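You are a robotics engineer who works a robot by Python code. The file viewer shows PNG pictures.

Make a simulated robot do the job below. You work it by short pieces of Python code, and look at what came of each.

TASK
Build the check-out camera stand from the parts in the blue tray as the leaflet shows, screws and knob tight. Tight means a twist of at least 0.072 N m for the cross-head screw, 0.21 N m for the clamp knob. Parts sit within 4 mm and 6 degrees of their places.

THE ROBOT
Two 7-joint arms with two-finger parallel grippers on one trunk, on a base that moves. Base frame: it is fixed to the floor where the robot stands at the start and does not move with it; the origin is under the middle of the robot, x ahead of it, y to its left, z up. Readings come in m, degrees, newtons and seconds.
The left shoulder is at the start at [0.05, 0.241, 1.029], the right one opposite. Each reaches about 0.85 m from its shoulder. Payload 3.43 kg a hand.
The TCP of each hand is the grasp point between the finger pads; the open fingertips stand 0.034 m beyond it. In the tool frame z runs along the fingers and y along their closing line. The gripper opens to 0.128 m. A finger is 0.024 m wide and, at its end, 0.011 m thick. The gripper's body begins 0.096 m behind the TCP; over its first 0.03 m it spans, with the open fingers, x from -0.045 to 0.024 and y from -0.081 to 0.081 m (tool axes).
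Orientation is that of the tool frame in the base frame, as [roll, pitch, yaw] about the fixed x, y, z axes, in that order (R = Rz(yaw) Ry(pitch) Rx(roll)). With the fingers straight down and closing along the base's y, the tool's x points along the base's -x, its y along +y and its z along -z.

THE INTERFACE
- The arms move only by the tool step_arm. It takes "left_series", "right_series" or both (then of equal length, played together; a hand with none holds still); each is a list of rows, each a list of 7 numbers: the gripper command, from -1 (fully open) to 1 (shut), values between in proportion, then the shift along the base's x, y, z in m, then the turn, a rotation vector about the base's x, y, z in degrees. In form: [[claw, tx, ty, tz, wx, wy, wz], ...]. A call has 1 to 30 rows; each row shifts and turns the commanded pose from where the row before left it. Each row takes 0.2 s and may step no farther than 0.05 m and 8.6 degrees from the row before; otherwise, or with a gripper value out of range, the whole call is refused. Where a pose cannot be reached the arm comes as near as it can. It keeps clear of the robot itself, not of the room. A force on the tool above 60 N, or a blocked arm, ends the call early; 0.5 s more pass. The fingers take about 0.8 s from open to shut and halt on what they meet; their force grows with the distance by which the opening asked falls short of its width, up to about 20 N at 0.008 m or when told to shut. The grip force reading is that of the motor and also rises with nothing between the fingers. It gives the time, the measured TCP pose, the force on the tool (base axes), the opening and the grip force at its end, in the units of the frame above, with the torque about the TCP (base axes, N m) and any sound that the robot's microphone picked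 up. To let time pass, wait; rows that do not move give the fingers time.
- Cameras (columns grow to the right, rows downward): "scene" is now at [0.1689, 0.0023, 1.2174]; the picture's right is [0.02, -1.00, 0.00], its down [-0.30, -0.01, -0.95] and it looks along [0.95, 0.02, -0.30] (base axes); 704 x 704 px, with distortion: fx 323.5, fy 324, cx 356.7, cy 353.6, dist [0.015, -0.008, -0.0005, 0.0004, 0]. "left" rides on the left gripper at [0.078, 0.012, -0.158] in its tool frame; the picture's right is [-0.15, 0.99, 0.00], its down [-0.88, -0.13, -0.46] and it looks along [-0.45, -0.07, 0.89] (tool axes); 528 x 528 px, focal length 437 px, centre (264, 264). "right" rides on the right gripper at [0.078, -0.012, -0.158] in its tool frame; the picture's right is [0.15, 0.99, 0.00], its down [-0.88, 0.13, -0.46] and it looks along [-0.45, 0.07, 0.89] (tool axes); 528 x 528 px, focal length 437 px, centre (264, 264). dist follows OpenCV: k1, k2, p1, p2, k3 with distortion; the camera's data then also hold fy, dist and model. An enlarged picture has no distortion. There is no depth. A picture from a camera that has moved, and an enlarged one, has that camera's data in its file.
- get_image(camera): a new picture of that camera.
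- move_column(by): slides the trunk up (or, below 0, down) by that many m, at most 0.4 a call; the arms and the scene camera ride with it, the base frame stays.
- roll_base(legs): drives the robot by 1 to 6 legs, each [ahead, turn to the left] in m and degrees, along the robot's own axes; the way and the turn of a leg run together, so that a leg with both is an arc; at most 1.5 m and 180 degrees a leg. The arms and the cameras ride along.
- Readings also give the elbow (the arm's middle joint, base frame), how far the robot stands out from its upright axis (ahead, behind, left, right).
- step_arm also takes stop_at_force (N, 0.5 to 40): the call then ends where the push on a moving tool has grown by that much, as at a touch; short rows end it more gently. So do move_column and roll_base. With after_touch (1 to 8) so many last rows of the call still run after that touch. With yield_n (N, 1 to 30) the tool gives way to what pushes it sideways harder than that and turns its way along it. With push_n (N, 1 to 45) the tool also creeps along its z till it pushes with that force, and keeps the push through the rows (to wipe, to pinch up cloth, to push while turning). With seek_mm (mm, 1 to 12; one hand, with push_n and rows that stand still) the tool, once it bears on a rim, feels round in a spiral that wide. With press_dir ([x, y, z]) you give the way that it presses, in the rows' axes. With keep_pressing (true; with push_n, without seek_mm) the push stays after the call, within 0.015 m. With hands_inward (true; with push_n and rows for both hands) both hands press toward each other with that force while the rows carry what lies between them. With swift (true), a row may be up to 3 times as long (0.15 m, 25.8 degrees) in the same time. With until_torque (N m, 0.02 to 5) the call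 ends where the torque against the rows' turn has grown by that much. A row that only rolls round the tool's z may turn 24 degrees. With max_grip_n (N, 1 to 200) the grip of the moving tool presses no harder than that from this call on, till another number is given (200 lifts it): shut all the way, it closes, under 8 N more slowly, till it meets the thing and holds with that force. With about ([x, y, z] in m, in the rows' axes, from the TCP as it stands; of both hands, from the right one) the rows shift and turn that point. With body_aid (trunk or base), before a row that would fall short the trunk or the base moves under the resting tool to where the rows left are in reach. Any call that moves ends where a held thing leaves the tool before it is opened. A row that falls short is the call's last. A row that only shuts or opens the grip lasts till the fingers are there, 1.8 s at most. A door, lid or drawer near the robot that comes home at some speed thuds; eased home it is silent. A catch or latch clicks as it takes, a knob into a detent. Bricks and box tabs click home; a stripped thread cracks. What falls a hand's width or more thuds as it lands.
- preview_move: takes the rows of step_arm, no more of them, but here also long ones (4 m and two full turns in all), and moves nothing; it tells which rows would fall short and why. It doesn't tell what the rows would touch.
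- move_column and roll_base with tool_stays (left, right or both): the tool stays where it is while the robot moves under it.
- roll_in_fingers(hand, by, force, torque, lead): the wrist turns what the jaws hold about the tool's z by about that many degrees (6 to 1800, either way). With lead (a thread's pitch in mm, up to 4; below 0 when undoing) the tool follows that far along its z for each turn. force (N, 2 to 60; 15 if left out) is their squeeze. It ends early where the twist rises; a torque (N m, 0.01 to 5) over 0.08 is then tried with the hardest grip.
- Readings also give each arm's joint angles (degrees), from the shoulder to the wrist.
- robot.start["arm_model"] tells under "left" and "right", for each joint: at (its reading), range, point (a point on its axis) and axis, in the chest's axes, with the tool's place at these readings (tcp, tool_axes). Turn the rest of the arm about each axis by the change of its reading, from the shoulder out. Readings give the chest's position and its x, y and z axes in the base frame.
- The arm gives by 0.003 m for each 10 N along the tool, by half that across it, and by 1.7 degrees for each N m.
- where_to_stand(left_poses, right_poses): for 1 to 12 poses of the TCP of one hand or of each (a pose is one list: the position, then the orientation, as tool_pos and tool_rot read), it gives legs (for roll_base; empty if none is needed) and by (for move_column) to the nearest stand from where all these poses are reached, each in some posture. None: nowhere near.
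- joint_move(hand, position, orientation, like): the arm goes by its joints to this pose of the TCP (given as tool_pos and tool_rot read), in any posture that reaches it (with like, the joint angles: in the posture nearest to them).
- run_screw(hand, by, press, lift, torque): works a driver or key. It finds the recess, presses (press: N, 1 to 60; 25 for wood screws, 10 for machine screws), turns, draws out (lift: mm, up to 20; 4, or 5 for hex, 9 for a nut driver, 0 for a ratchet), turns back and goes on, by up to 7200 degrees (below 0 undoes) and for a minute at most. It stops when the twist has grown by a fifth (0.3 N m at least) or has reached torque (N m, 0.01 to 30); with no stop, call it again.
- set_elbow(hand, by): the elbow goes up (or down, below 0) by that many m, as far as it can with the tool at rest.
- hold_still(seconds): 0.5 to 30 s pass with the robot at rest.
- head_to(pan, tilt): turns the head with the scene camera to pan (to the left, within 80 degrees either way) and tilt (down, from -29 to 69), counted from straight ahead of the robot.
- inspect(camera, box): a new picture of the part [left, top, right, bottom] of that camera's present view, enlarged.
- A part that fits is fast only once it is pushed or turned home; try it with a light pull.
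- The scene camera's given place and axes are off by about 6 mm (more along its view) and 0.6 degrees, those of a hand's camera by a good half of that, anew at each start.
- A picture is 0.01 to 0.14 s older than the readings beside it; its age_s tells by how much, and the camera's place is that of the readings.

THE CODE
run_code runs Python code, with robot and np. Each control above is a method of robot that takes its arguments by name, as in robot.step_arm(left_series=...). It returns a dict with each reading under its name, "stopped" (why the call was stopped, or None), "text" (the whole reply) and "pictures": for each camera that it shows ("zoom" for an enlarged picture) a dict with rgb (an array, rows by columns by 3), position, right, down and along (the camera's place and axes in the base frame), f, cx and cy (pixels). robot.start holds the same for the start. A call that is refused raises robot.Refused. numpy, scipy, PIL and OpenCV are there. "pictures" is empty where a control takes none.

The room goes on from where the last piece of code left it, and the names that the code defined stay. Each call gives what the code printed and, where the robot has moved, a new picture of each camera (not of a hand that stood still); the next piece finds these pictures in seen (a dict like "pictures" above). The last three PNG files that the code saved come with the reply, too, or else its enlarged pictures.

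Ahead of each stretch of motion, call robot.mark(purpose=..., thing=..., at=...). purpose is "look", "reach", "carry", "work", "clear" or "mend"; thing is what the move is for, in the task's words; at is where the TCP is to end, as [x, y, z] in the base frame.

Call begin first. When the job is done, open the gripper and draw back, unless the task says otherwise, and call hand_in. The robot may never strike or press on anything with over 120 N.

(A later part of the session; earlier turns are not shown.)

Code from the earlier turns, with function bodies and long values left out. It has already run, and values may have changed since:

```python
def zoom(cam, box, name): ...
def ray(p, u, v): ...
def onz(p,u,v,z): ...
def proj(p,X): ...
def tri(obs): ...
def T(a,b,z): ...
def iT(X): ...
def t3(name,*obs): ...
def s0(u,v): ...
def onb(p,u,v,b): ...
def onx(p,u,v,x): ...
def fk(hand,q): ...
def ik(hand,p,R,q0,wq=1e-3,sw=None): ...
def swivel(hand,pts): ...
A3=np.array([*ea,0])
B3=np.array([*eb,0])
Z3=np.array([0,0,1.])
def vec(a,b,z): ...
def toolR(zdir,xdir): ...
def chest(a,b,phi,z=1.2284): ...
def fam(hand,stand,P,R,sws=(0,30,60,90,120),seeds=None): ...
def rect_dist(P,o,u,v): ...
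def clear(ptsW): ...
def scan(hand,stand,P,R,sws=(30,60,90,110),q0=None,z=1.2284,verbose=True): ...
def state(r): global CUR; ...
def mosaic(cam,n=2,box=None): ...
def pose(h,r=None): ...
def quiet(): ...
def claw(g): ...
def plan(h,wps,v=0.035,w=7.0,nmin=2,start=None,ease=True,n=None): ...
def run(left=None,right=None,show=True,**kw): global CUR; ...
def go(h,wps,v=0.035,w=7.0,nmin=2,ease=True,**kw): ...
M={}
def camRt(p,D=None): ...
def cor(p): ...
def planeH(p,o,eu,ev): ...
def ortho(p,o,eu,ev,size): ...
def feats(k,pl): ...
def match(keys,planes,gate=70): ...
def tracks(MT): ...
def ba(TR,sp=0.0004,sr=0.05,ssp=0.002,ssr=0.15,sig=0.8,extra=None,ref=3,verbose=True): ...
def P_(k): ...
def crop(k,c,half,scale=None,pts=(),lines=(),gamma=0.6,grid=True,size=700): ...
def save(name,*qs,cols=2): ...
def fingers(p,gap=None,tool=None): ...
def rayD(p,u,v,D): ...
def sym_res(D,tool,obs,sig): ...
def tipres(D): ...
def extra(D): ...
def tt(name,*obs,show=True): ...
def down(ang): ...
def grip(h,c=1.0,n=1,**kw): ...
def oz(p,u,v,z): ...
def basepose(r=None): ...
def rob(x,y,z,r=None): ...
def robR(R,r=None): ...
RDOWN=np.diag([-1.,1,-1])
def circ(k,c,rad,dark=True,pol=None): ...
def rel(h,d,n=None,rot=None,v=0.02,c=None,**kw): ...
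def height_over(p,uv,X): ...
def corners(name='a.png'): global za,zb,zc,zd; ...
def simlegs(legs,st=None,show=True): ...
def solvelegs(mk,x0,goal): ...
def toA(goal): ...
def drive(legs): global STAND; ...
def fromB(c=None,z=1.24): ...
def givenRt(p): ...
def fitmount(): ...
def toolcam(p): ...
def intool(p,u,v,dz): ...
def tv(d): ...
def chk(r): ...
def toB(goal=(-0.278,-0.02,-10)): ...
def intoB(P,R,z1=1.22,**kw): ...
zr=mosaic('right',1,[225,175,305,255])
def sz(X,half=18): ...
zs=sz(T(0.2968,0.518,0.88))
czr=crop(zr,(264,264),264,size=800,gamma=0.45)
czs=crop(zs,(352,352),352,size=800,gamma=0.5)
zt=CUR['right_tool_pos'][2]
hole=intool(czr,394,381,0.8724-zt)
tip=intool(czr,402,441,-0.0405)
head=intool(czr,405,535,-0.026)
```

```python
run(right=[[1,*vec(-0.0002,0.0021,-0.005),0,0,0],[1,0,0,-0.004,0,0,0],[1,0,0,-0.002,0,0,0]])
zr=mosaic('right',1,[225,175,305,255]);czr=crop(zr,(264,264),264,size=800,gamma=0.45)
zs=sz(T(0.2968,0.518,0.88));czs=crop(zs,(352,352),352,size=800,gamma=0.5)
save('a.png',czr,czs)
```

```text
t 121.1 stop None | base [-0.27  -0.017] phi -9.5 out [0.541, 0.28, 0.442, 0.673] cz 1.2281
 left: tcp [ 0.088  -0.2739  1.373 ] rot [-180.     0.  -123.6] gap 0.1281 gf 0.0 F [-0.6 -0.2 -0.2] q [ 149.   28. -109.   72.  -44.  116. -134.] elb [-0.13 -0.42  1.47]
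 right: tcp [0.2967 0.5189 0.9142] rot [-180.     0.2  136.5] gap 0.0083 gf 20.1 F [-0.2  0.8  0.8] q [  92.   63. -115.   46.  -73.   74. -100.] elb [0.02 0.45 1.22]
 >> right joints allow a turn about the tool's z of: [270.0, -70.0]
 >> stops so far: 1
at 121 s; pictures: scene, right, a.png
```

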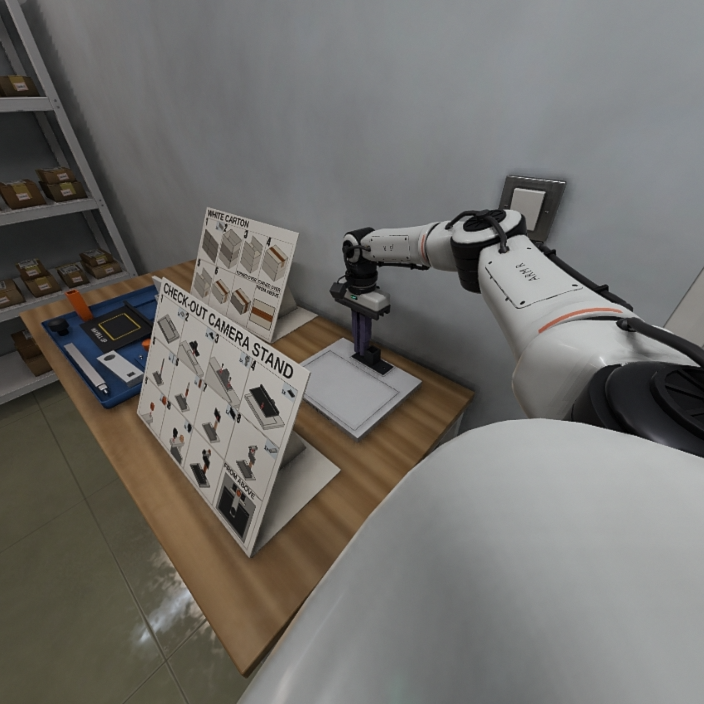

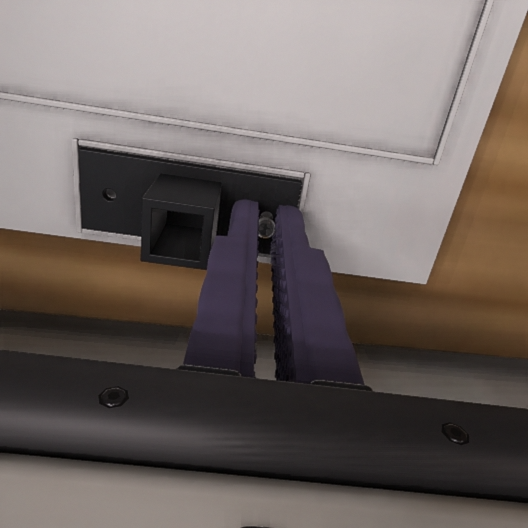

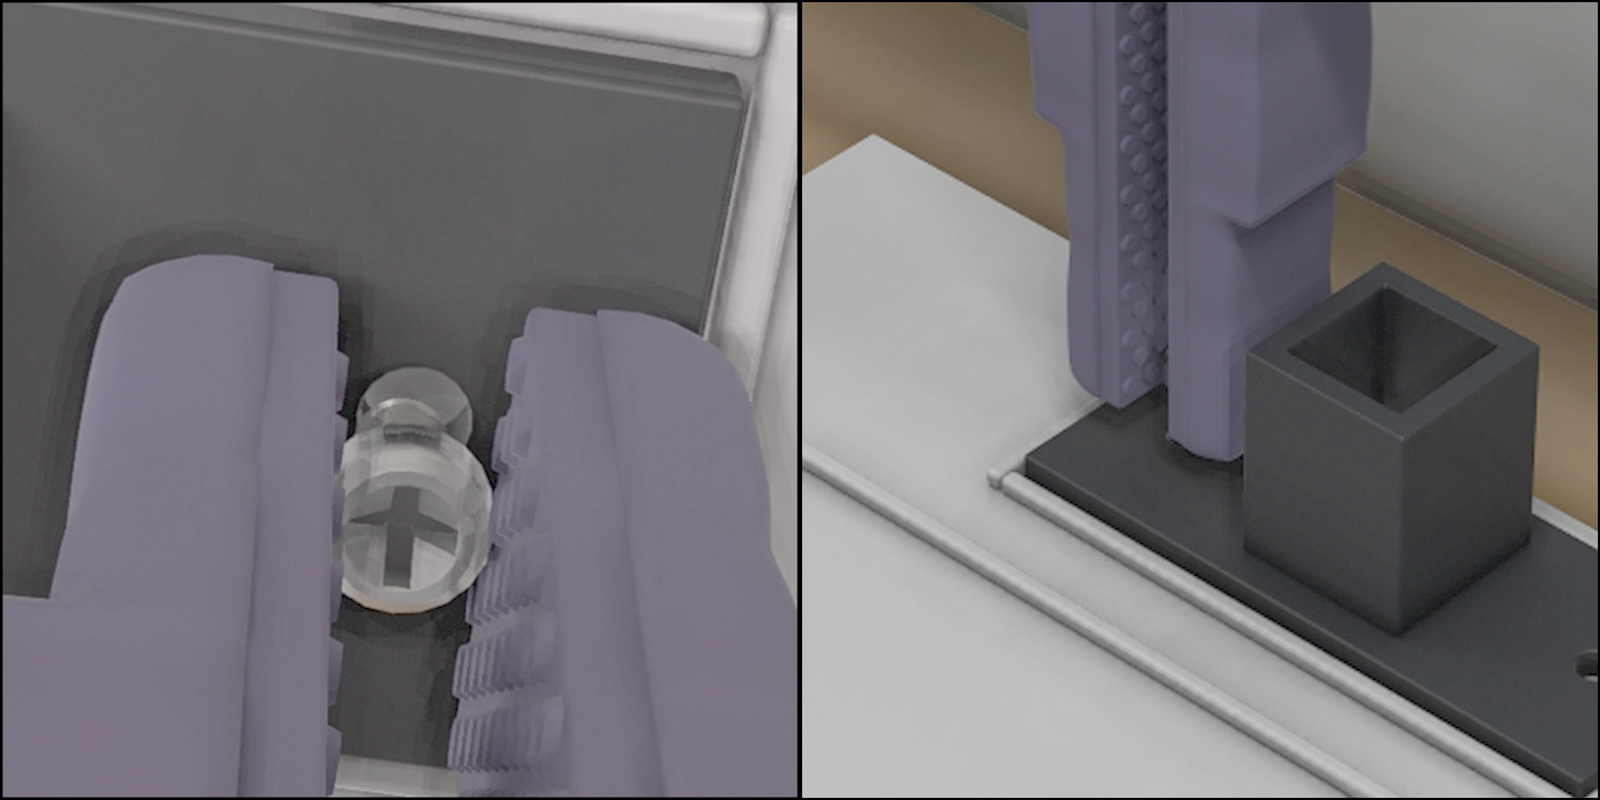

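```python
run(right=[[1,*vec(0.0005,0,-0.0005),0,0,0]]+[[1,0,0,-0.001,0,0,0]]*8,stop_at_force=2.5)
zr=mosaic('right',1,[225,175,305,255]);czr=crop(zr,(264,264),264,size=800,gamma=0.45)
zs=sz(T(0.2968,0.518,0.88));czs=crop(zs,(352,352),352,size=800,gamma=0.5)
save('a.png',czr,czs)
```

```text
t 123.3 stop stopped in row 8 (right hand): the force on the tool changed by as much as was asked; the commanded pose now lies on the row's line, as far along as the tool got | base [-0.27  -0.017] phi -9.5 out [0.542, 0.28, 0.442, 0.673] cz 1.2281
 left: tcp [ 0.088  -0.2741  1.3729] rot [-180.     0.  -123.6] gap 0.1281 gf 0.2 F [-0.3  0.6 -0.3] q [ 149.   28. -109.   72.  -44.  116. -134.] elb [-0.13 -0.42  1.47]
 right: tcp [0.2972 0.5195 0.9075] rot [-180.     0.2  136.5] gap 0.0083 gf 20.1 F [-0.8 -0.7 -0.5] q [  91.   63. -115.   45.  -72.   74. -100.] elb [0.02 0.45 1.22]
 >> right joints allow a turn about the tool's z of: [270.0, -70.0]
 >> stops so far: 1
 >> stopped in row 8 (right hand): the force on the tool changed by as much as was asked; the commanded pose now lies on the row's line, as far along as the tool got
at 123 s; pictures: scene, right, a.png
```

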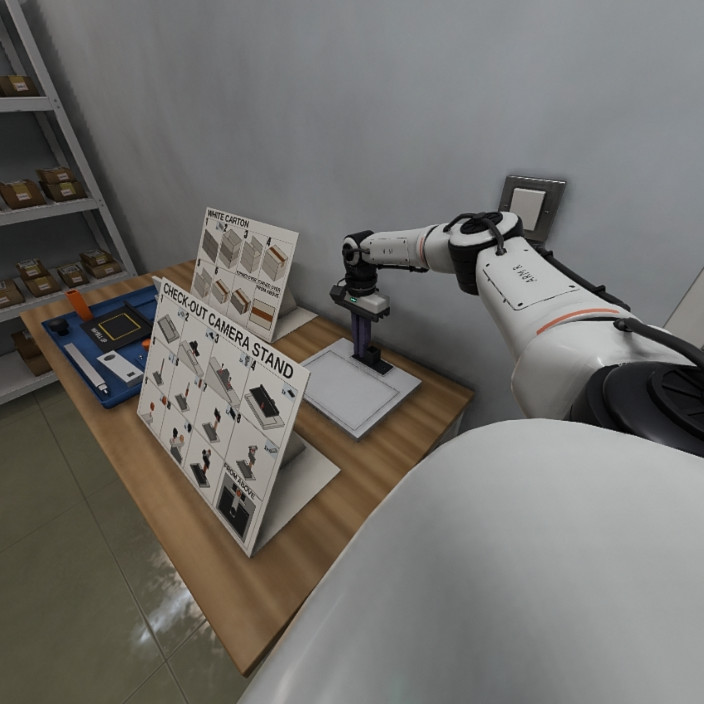

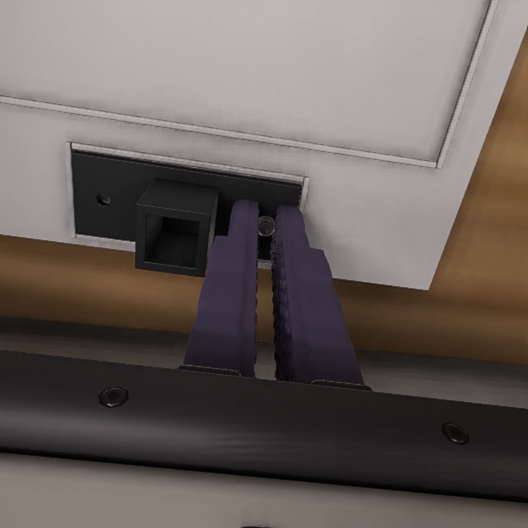

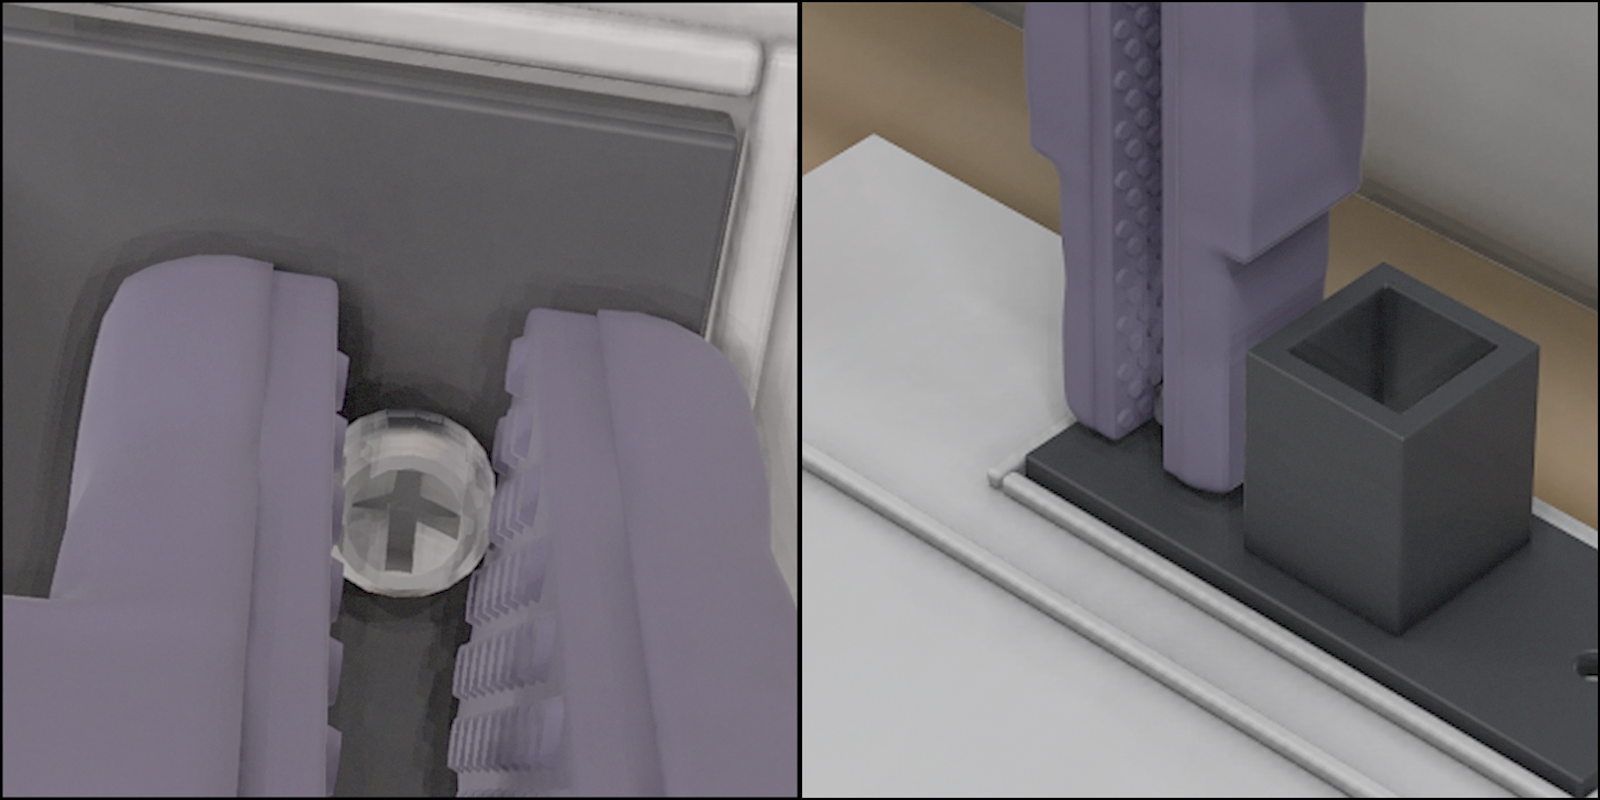

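```python
robot.mark(purpose="clear", thing="cross-head screw", at=[*rob(0.37,-0.2,1.24)])
c=claw(0.016)
run(right=[[c,0,0,0,0,0,0]],show=False)
run(right=[[c,0,0,0.005,0,0,0],[c,0,0,0.015,0,0,0],[c,0,0,0.02,0,0,0]])
zr=mosaic('right',1,[225,160,305,240]);czr=crop(zr,(264,264),264,size=700,gamma=0.45)
zs=sz(T(0.2968,0.518,0.88),14);czs=crop(zs,(352,352),352,size=700,gamma=0.5)
save('a.png',czr,czs)
```

```text
t 125.1 stop None | base [-0.27  -0.017] phi -9.5 out [0.542, 0.28, 0.442, 0.673] cz 1.2281
 left: tcp [ 0.088  -0.2739  1.3729] rot [-180.     0.  -123.6] gap 0.1281 gf 0.1 F [ 0.4 -0.2  0.8] q [ 149.   28. -109.   72.  -44.  116. -134.] elb [-0.13 -0.42  1.47]
 right: tcp [0.2977 0.5193 0.9503] rot [179.9   0.1 136.5] gap 0.0161 gf 0.0 F [-0.2  0.3  0.2] q [  97.   64. -114.   48.  -76.   79.  -99.] elb [0.01 0.46 1.24]
 >> right joints allow a turn about the tool's z of: [270.0, -70.0]
 >> stops so far: 1
at 125 s; pictures: scene, right, a.png
```

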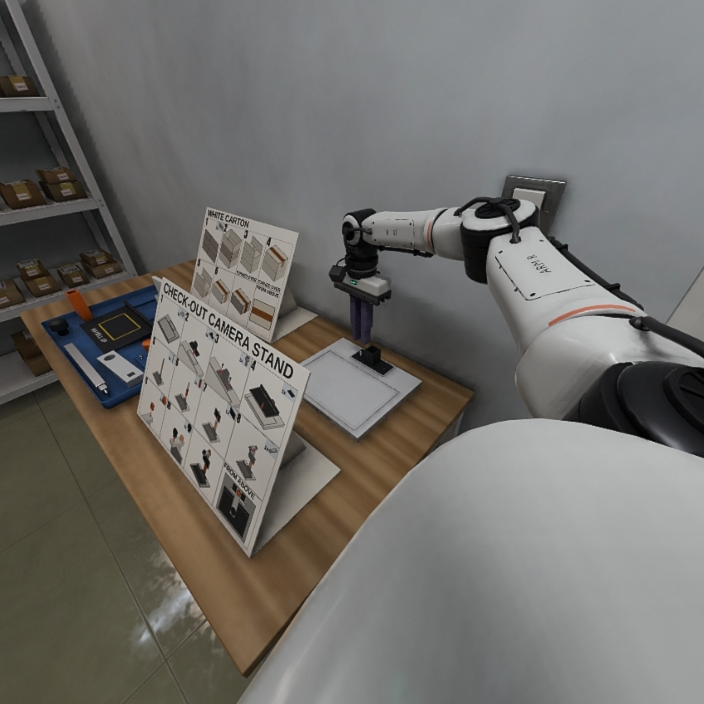

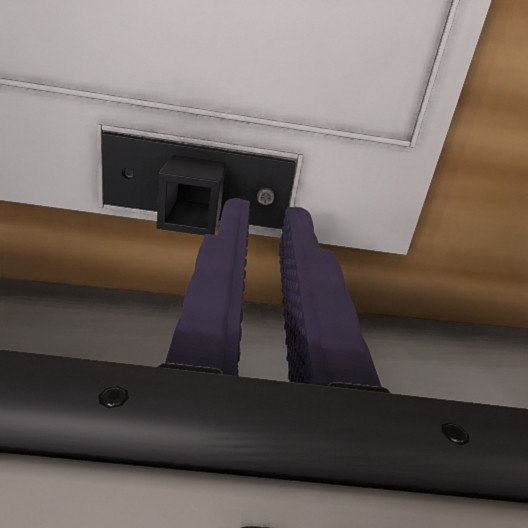

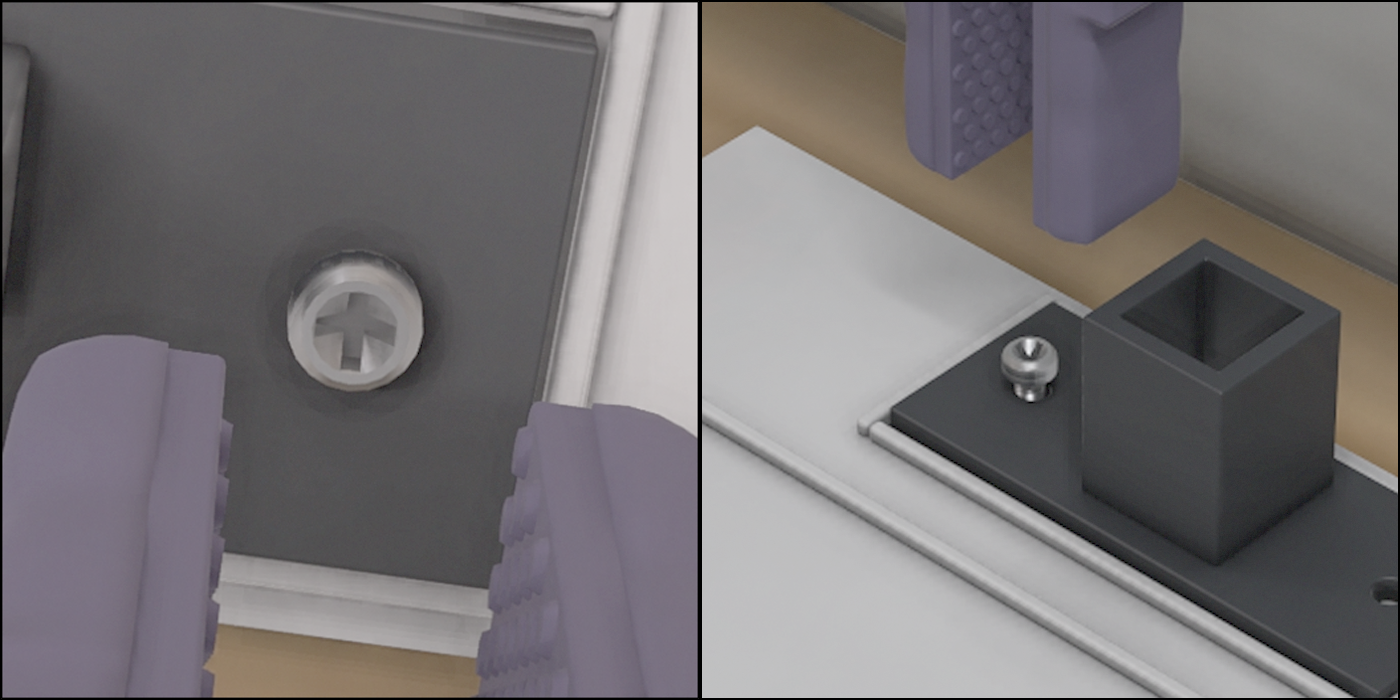

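```python
SC1=tt('screw1 head',(czr,355,329),(czs,330,349))
dS=crop('S17',T(0.75,0.29,0.87),250,size=900);dL=crop('L3',T(0.75,0.29,0.87),220,size=900)
save('a.png',dS,dL)
qL=CUR['left_joint angles'];qR=CUR['right_joint angles']
st=(0.70,-0.32,100)
for xd in(-A3,A3):
    print('left pick');scan('left',st,T(0.745,0.292,0.892),toolR(-Z3,xd),sws=(90,115),q0=[100,20,-110,60,-80,80,-100])
def ikr(hand,p,R,sw,q0):
    q,ep,er,pts=ik(hand,np.array(p)-[0,0,1.228],R,q0,sw=sw);print('  ',hand,'sw',round(swivel(hand,pts)),q.round(0),'err %.1f %.1f'%(ep*1000,er),'elbow',(pts[3]+[0,0,1.228]).round(2),'wrist',(pts[5]+[0,0,1.228]).round(2))
s=np.sqrt(.5)
for sw in(60,90,115):
    ikr('left',[0.42,0.04,1.16],toolR([0,-s,-s],[0,-s,s]),sw,[100,30,-100,80,-60,60,-50])
    ikr('right',[0.42,0.0,1.20],toolR([0,s,-s],[-1,0,0]),sw,qR)
```

```text
screw1 head    [0.2982 0.5162 0.8817] [0.64 0.64]
left pick
   sw 90 [ 80.  17. -92.  54. -95.  81. -43.] err 0.0 0.0 elbow [0.95 0.08 1.18] clr [0.19  0.194 0.27 ]
   sw 115 [  92.   15. -117.   54.  -72.   69.  -44.] err 0.0 0.0 elbow [0.94 0.08 1.23] clr [0.19  0.194 0.27 ]
left pick
   sw 123 [ 100.   21. -128.   86. -105.   51. -172.] err 9.7 26.7 elbow [0.97 0.08 1.27] clr [0.182 0.272 0.373]
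   sw 133 [ 106.   17. -138.   87.  -99.   43. -172.] err 9.1 25.9 elbow [0.95 0.07 1.29] clr [0.186 0.271 0.373]
   left sw 60 [ 72.  39. -48. 110. -76.  81. -22.] err 0.0 0.0 elbow [0.29 0.43 1.16] wrist [0.42 0.21 1.33]
   right sw 60 [  80.   32.  -50.  105.  -76.   83. -106.] err 0.0 0.0 elbow [ 0.32 -0.39  1.19] wrist [ 0.42 -0.17  1.37]
   left sw 90 [103.  48. -88. 110. -55.  59. -33.] err 0.0 0.0 elbow [0.26 0.46 1.28] wrist [0.42 0.21 1.33]
   right sw 90 [ 106.   41.  -85.  105.  -55.   61. -116.] err 0.0 0.0 elbow [ 0.29 -0.43  1.3 ] wrist [ 0.42 -0.17  1.37]
   left sw 115 [ 131.   43. -123.  110.  -29.   45.  -52.] err 0.0 0.0 elbow [0.24 0.44 1.38] wrist [0.42 0.21 1.33]
   right sw 115 [ 131.   37. -116.  105.  -29.   47. -135.] err 0.0 0.0 elbow [ 0.25 -0.41  1.39] wrist [ 0.42 -0.17  1.37]
at 125 s; pictures: a.png
```

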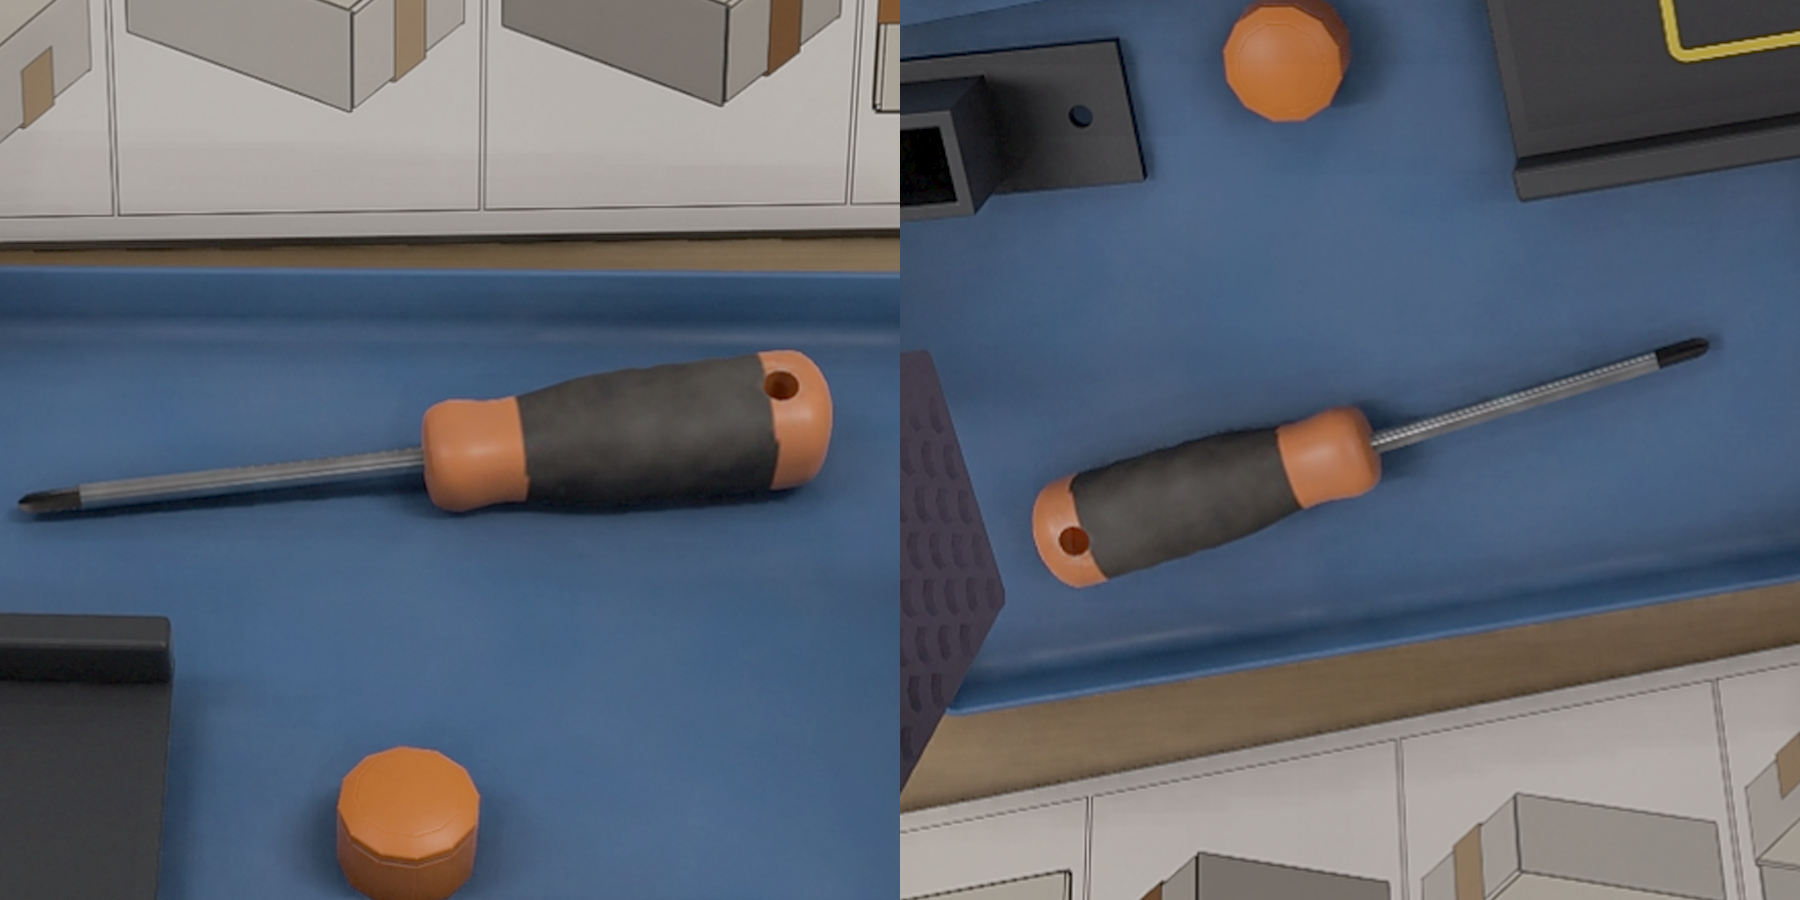

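```python
k=900
dTip=tt('tip',(dS,19,503),(dL,1710-k,343));dNeck=tt('neck',(dS,424,456),(dL,1377-k,441));dEnd=tt('end',(dS,831,415),(dL,1034-k,541))
dC=tt('collar',(dS,523,448),(dL,1290-k,468));dBk=tt('black',(dS,80,497),(dL,1657-k,359))
ax=(dEnd-dTip);print(np.linalg.norm(ax),tv(ax/np.linalg.norm(ax)),np.linalg.norm(dNeck-dTip))
print('widths',[np.linalg.norm(oz(dL,a-k,b,0.868)-oz(dL,c-k,d,0.868)) for a,b,c,d in[(1344,407,1366,492),(1277,428,1302,508),(1150,453,1178,558),(1072,474,1105,580)]])
fromB(claw(0.018))
robot.mark(purpose="reach", thing="second cross-head screw and screwdriver", at=[*T(0.7163,0.141,0.895)])
drive(toA((0.70,-0.325,98)))
state(robot.head_to(pan=0,tilt=50))
```

```text
tip            [0.8571 0.2754 0.8605] [0.11 0.11]
neck           [0.7571 0.2897 0.8674] [0.74 0.74]
end            [0.6547 0.3035 0.8743] [1.08 1.08]
collar         [0.7315 0.2939 0.868 ] [0.36 0.36]
black          [0.8417 0.2777 0.8613] [0.22 0.22]
0.20482137424683136 [-0.9882  0.1372  0.0673] 0.10129843382208688
widths [np.float64(0.027299128226995945), np.float64(0.026052123544032926), np.float64(0.03431426113727089), np.float64(0.03507151159485461)]
t 129.4 stop None | base [-0.27  -0.017] phi -9.5 out [0.445, 0.28, 0.442, 0.509] cz 1.2285
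 left: tcp [ 0.0879 -0.2739  1.373 ] rot [-180.     0.  -123.6] gap 0.1281 gf 0.0 F [-0.1  0.2  0.4] q [ 149.   28. -109.   72.  -44.  116. -134.] elb [-0.13 -0.42  1.47]
 right: tcp [0.1236 0.1146 1.2391] rot [-179.6   -0.1 -123.7] gap 0.0171 gf 0.1 F [-0.3 -0.5  0. ] q [ 133.   45.  -97.  105.  -54.  105. -117.] elb [0.02 0.38 1.39]
 >> right joints allow a turn about the tool's z of: [310.0, -60.0]
 >> stops so far: 1
[[-0.1, 70.5], [0.8347, -80.0], [0.3435, 0.0], [0.18, -98.0]]
  -> -0.336 0.049 -80.0 min dist 0.29
  -> 0.252 -0.445 0.0 min dist 0.29
  -> 0.596 -0.445 0.0 min dist 0.29
  -> 0.7 -0.325 98.0 min dist 0.29
t 143.1 stop None | base [ 0.703 -0.351] phi 97.7 out [0.445, 0.28, 0.443, 0.509] cz 1.2283
 left: tcp [0.8411 0.0662 1.3716] rot [-180.    -0.1  129. ] gap 0.1281 gf 0.0 F [0.2 0.1 0.6] q [ 149.   28. -109.   72.  -44.  116. -134.] elb [ 1.04 -0.1   1.47]
 right: tcp [ 0.4573 -0.0162  1.2386] rot [-179.7    0.   129. ] gap 0.0171 gf 0.1 F [ 0.3  0.4 -0.3] q [ 133.   45.  -97.  105.  -54.  105. -117.] elb [ 0.23 -0.2   1.38]
 >> stops so far: 1
 >> cut short: leg 2, 4
t 144.7 stop None | base [ 0.703 -0.351] phi 97.7 out [0.445, 0.28, 0.443, 0.51] cz 1.2283
 left: tcp [0.8407 0.0665 1.3715] rot [-180.    -0.1  129. ] gap 0.1281 gf 0.0 F [-0.6  0.2  0.3] q [ 149.   28. -109.   72.  -44.  116. -134.] elb [ 1.04 -0.1   1.47]
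 right: tcp [ 0.4569 -0.016   1.2385] rot [-179.7    0.   129. ] gap 0.0171 gf 0.1 F [ 0.2 -0.6  0.8] q [ 133.   45.  -97.  105.  -54.  105. -117.] elb [ 0.23 -0.2   1.38]
 >> stops so far: 1
at 145 s; pictures: scene, right, left
```

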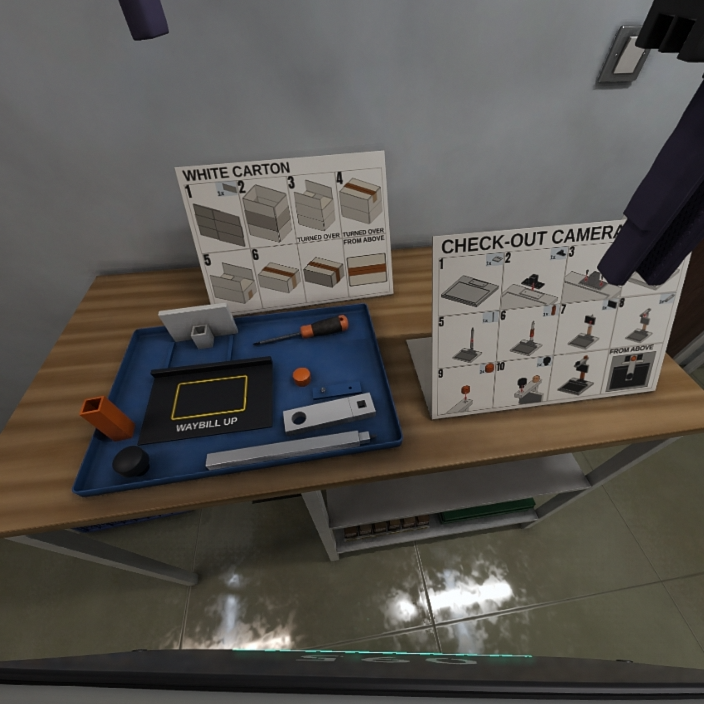

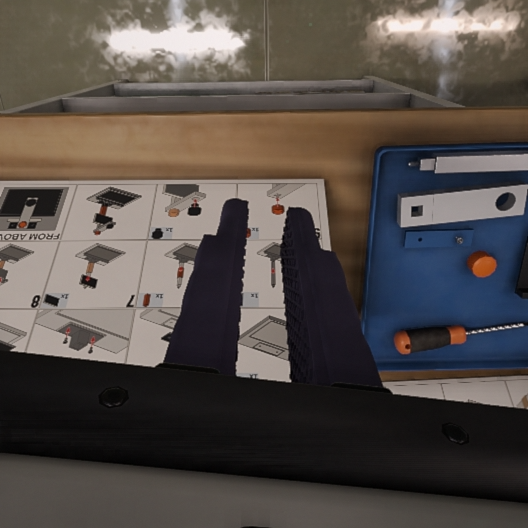

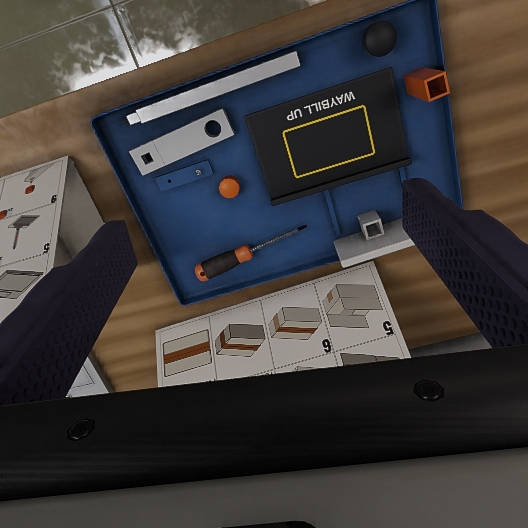

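```python
drive([[0.03,0]])
axD=(dEnd-dTip)/np.linalg.norm(dEnd-dTip)
zD=-Z3+axD*axD[2];zD/=np.linalg.norm(zD)
RLd=toolR(zD,axD);PD=dEnd-axD*0.0906;TLd=PD-zD*0.0235
robot.mark(purpose="reach", thing="screwdriver", at=[*TLd])
rows=plan('left',[(TLd-zD*0.17+vec(0.02,-0.04,0),RLd,claw(0.05)),(TLd-zD*0.07,RLd,claw(0.046))],v=0.04,w=8)
print(robot.preview_move(left_series=rows+[[0,*(zD*0.07),0,0,0]])['text'])
chk(run(left=rows))
M['L20']=mosaic('left',3,[0,0,528,352]);M['S20']=mosaic('scene',3,[230,250,400,420])
axl=[dTip,dEnd]
cl=crop('L20',(733,520),500,size=900,lines=[axl]+fingers(M['L20'],tool=toolcam(M['L20'])));cs=crop('S20',PD+[0,0,0.04],450,size=900,lines=[axl]+fingers(M['L20'],tool=toolcam(M['L20'])))
save('a.png',cl,cs)
```

```text
t 146.1 stop None | base [ 0.702 -0.326] phi 97.8 out [0.444, 0.28, 0.443, 0.51] cz 1.228
 left: tcp [0.8357 0.0948 1.3714] rot [-180.    -0.1  129. ] gap 0.1281 gf 0.1 F [ 0.2  0.8 -0.5] q [ 149.   28. -109.   72.  -44.  116. -134.] elb [ 1.04 -0.07  1.46]
 right: tcp [0.4535 0.0144 1.2377] rot [-179.7    0.   129. ] gap 0.0171 gf 0.1 F [-0.1 -0.1  0.1] q [ 133.   45.  -97.  105.  -54.  105. -117.] elb [ 0.23 -0.17  1.38]
 >> stops so far: 1
every row is in reach
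t 150.4 stop None | base [ 0.702 -0.326] phi 97.8 out [0.668, 0.28, 0.371, 0.509] cz 1.2271
 left: tcp [0.7503 0.29   0.9609] rot [-180.    -3.6 -125. ] gap 0.0472 gf 0.2 F [ 0.6 -0.4 -0.3] q [ 103.   13. -126.   57.  -58.   68.  -40.] elb [0.95 0.06 1.28]
 right: tcp [0.4535 0.0141 1.2373] rot [-179.6    0.   128.9] gap 0.0171 gf 0.0 F [0.6 0.2 0.1] q [ 133.   45.  -97.  104.  -54.  105. -117.] elb [ 0.23 -0.17  1.38]
 >> left joints allow a turn about the tool's z of: [130.0, -220.0]
 >> stops so far: 1
at 150 s; pictures: scene, right, left, a.png
```

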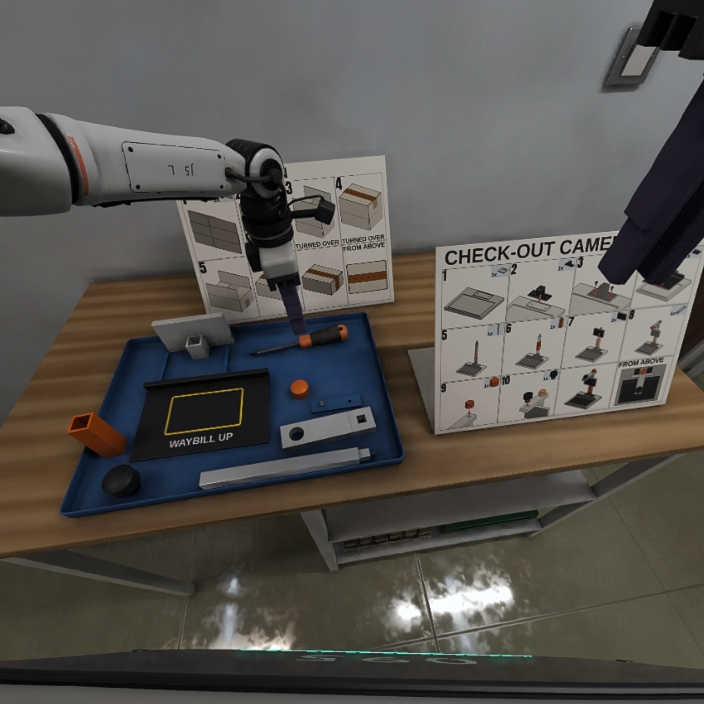

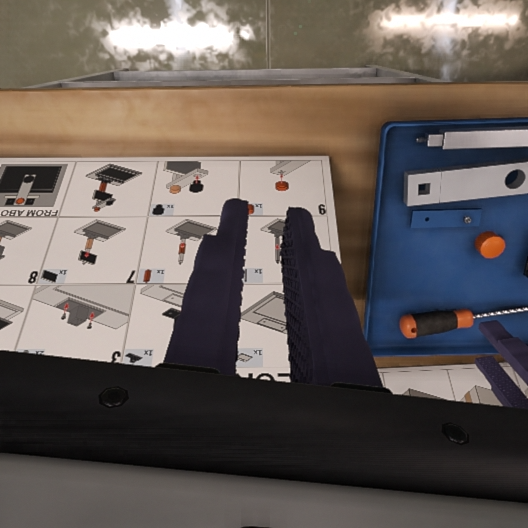

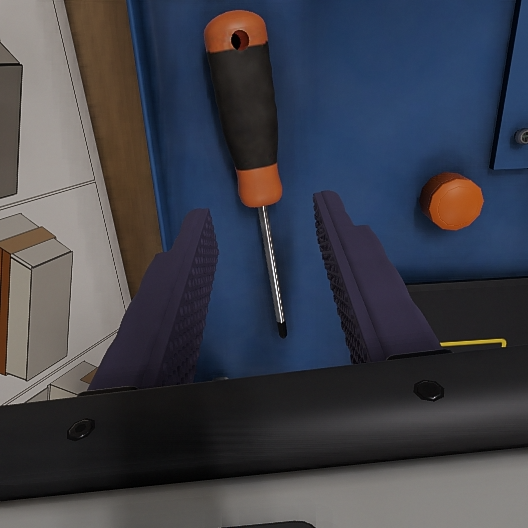

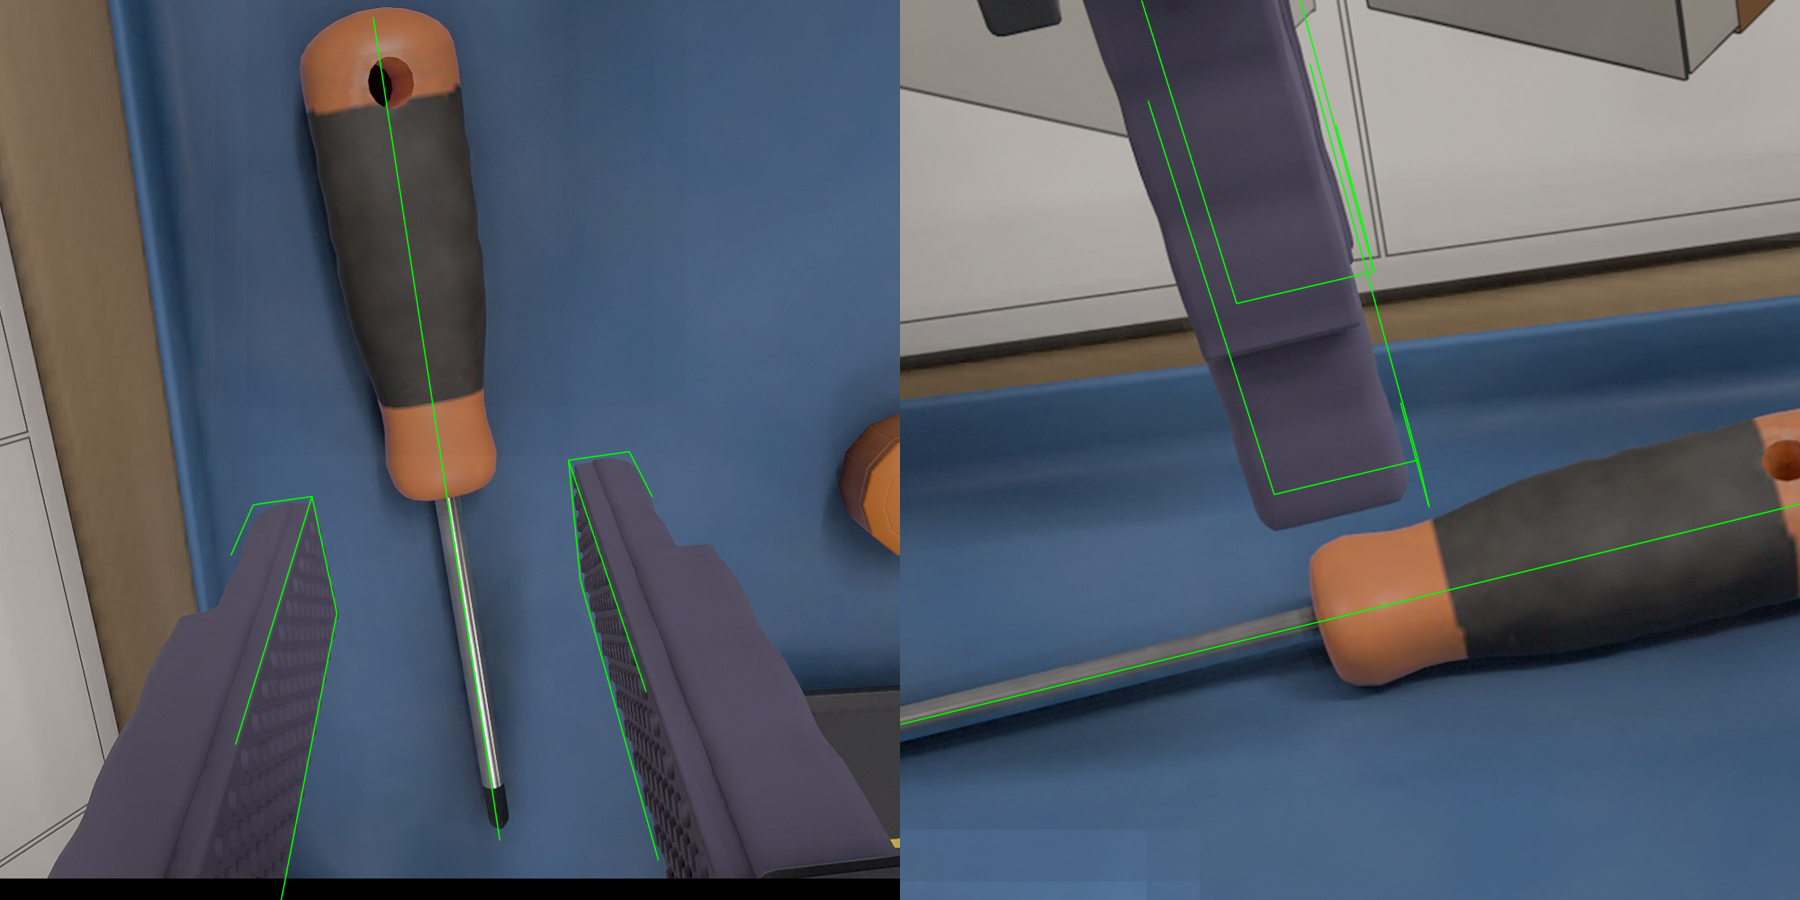

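```python
chk(go('left',[(TLd+axD*0.0015+[0,0,0.0005],RLd,None)],v=0.025))
M['L21']=mosaic('left',2,[90,0,440,350]);zs=sz(PD,35)
save('a.png',crop('L21',T(0.745,0.29,0.87),480,size=700,lines=[axl]),crop(zs,(352,352),352,size=700,lines=[axl]))
```

```text
t 151.6 stop None | base [ 0.702 -0.326] phi 97.8 out [0.669, 0.28, 0.36, 0.509] cz 1.2275
 left: tcp [0.7457 0.2912 0.8931] rot [-180.    -3.6 -125. ] gap 0.0472 gf 0.1 F [ 0.2 -0.4  0.2] q [  94.   11. -124.   52.  -62.   64.  -41.] elb [0.93 0.07 1.24]
 right: tcp [0.4535 0.0143 1.2373] rot [-179.7   -0.1  129. ] gap 0.0171 gf 0.0 F [ 0.3  0.3 -0.1] q [ 133.   45.  -97.  105.  -54.  105. -117.] elb [ 0.23 -0.17  1.38]
 >> left joints allow a turn about the tool's z of: [130.0, -220.0]
 >> stops so far: 1
at 152 s; pictures: scene, left, a.png
```

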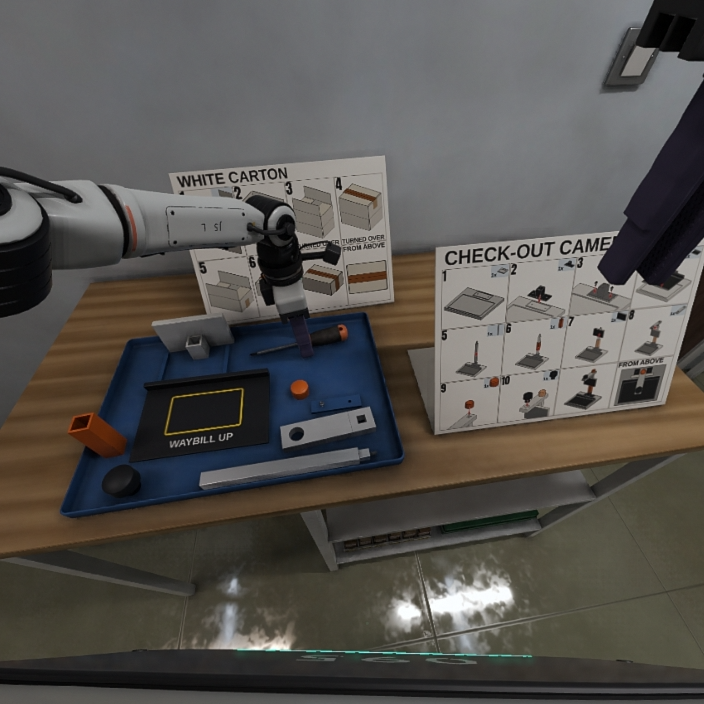

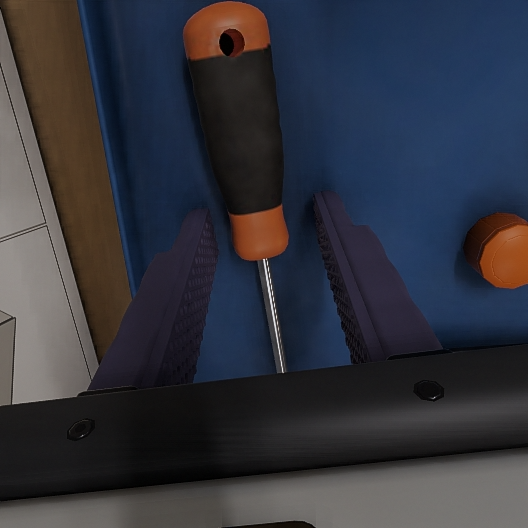

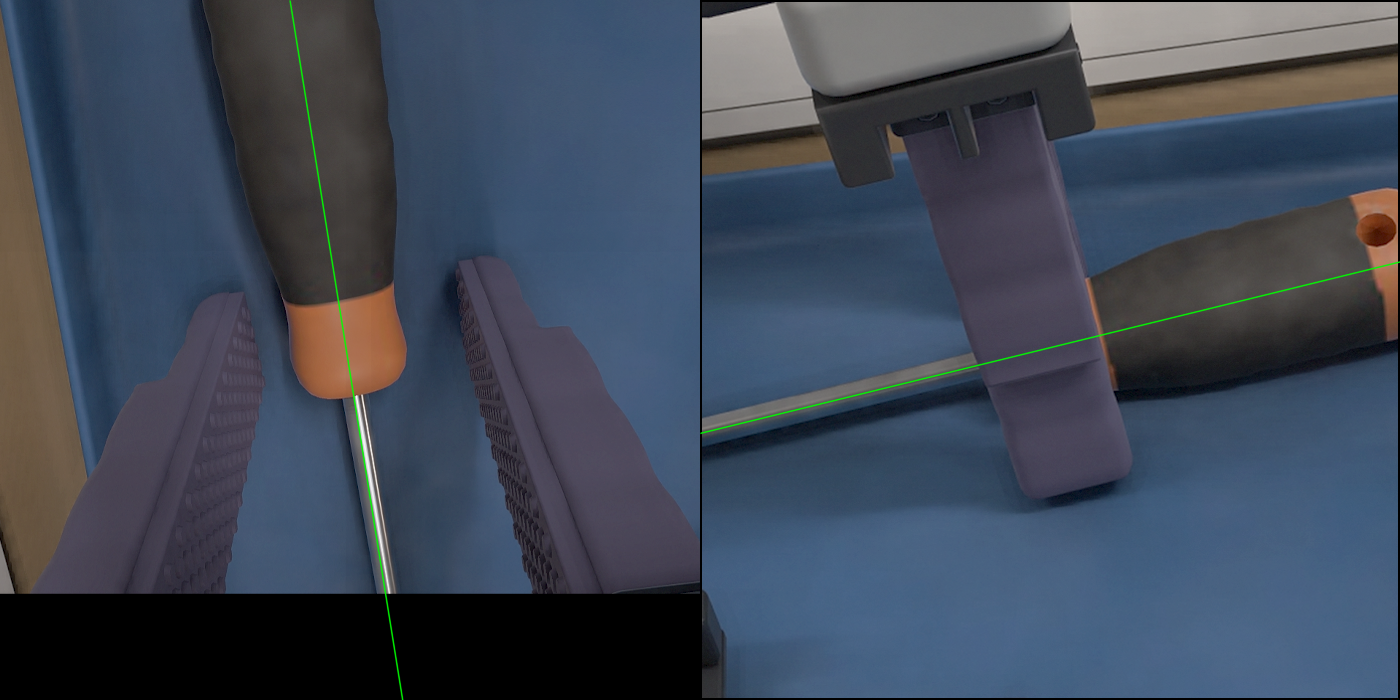

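```python
d=axD*0.003+B3*0.0022-Z3*0.0015
run(left=[[claw(0.036),*d,0,0,0],[1,0,0,0,0,0,0]])
GRIP_D=pose('left');M['L22']=mosaic('left',2,[90,0,440,350])
robot.mark(purpose="carry", thing="screwdriver", at=[*rob(0.40,0.15,1.25)])
chk(run(left=[[1,0,0,0.004,0,0,0],[1,0,0,0.01,0,0,0],[1,0,0,0.02,0,0,0],[1,0,0,0.025,0,0,0]]))
M['L23']=mosaic('left',2,[90,0,440,350]);zs=sz(PD+[0,0,0.06],65)
save('a.png',crop('L22',(470,470),470,size=600),crop('L23',(470,470),470,size=600),crop(zs,(352,352),352,size=600),cols=3)
```

```text
t 152.5 stop None | base [ 0.702 -0.326] phi 97.8 out [0.673, 0.28, 0.357, 0.51] cz 1.2275
 left: tcp [0.7428 0.2928 0.8918] rot [ 179.9   -4.2 -125. ] gap 0.0264 gf 19.2 F [-1.5 -0.5  0.2] q [  93.   11. -124.   51.  -62.   64.  -42.] elb [0.93 0.07 1.24]
 right: tcp [0.4534 0.0142 1.2373] rot [-179.7   -0.1  129. ] gap 0.0171 gf 0.0 F [0.2 0.2 0. ] q [ 133.   45.  -97.  104.  -54.  105. -117.] elb [ 0.23 -0.17  1.38]
 >> left joints allow a turn about the tool's z of: [130.0, -220.0]
 >> stops so far: 1
t 153.7 stop None | base [ 0.702 -0.326] phi 97.8 out [0.673, 0.28, 0.367, 0.509] cz 1.2275
 left: tcp [0.7442 0.2944 0.9529] rot [ 179.9   -4.2 -125. ] gap 0.0263 gf 20.4 F [-0.4  0.3 -1.4] q [ 100.   13. -122.   54.  -61.   69.  -40.] elb [0.94 0.07 1.27]
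 right: tcp [0.4534 0.0142 1.2373] rot [-179.7   -0.1  129. ] gap 0.0171 gf 0.0 F [ 0.3  0.  -0.7] q [ 133.   45.  -97.  104.  -54.  105. -117.] elb [ 0.23 -0.17  1.38]
 >> left joints allow a turn about the tool's z of: [130.0, -220.0]
 >> stops so far: 1
at 154 s; pictures: scene, left, a.png
```

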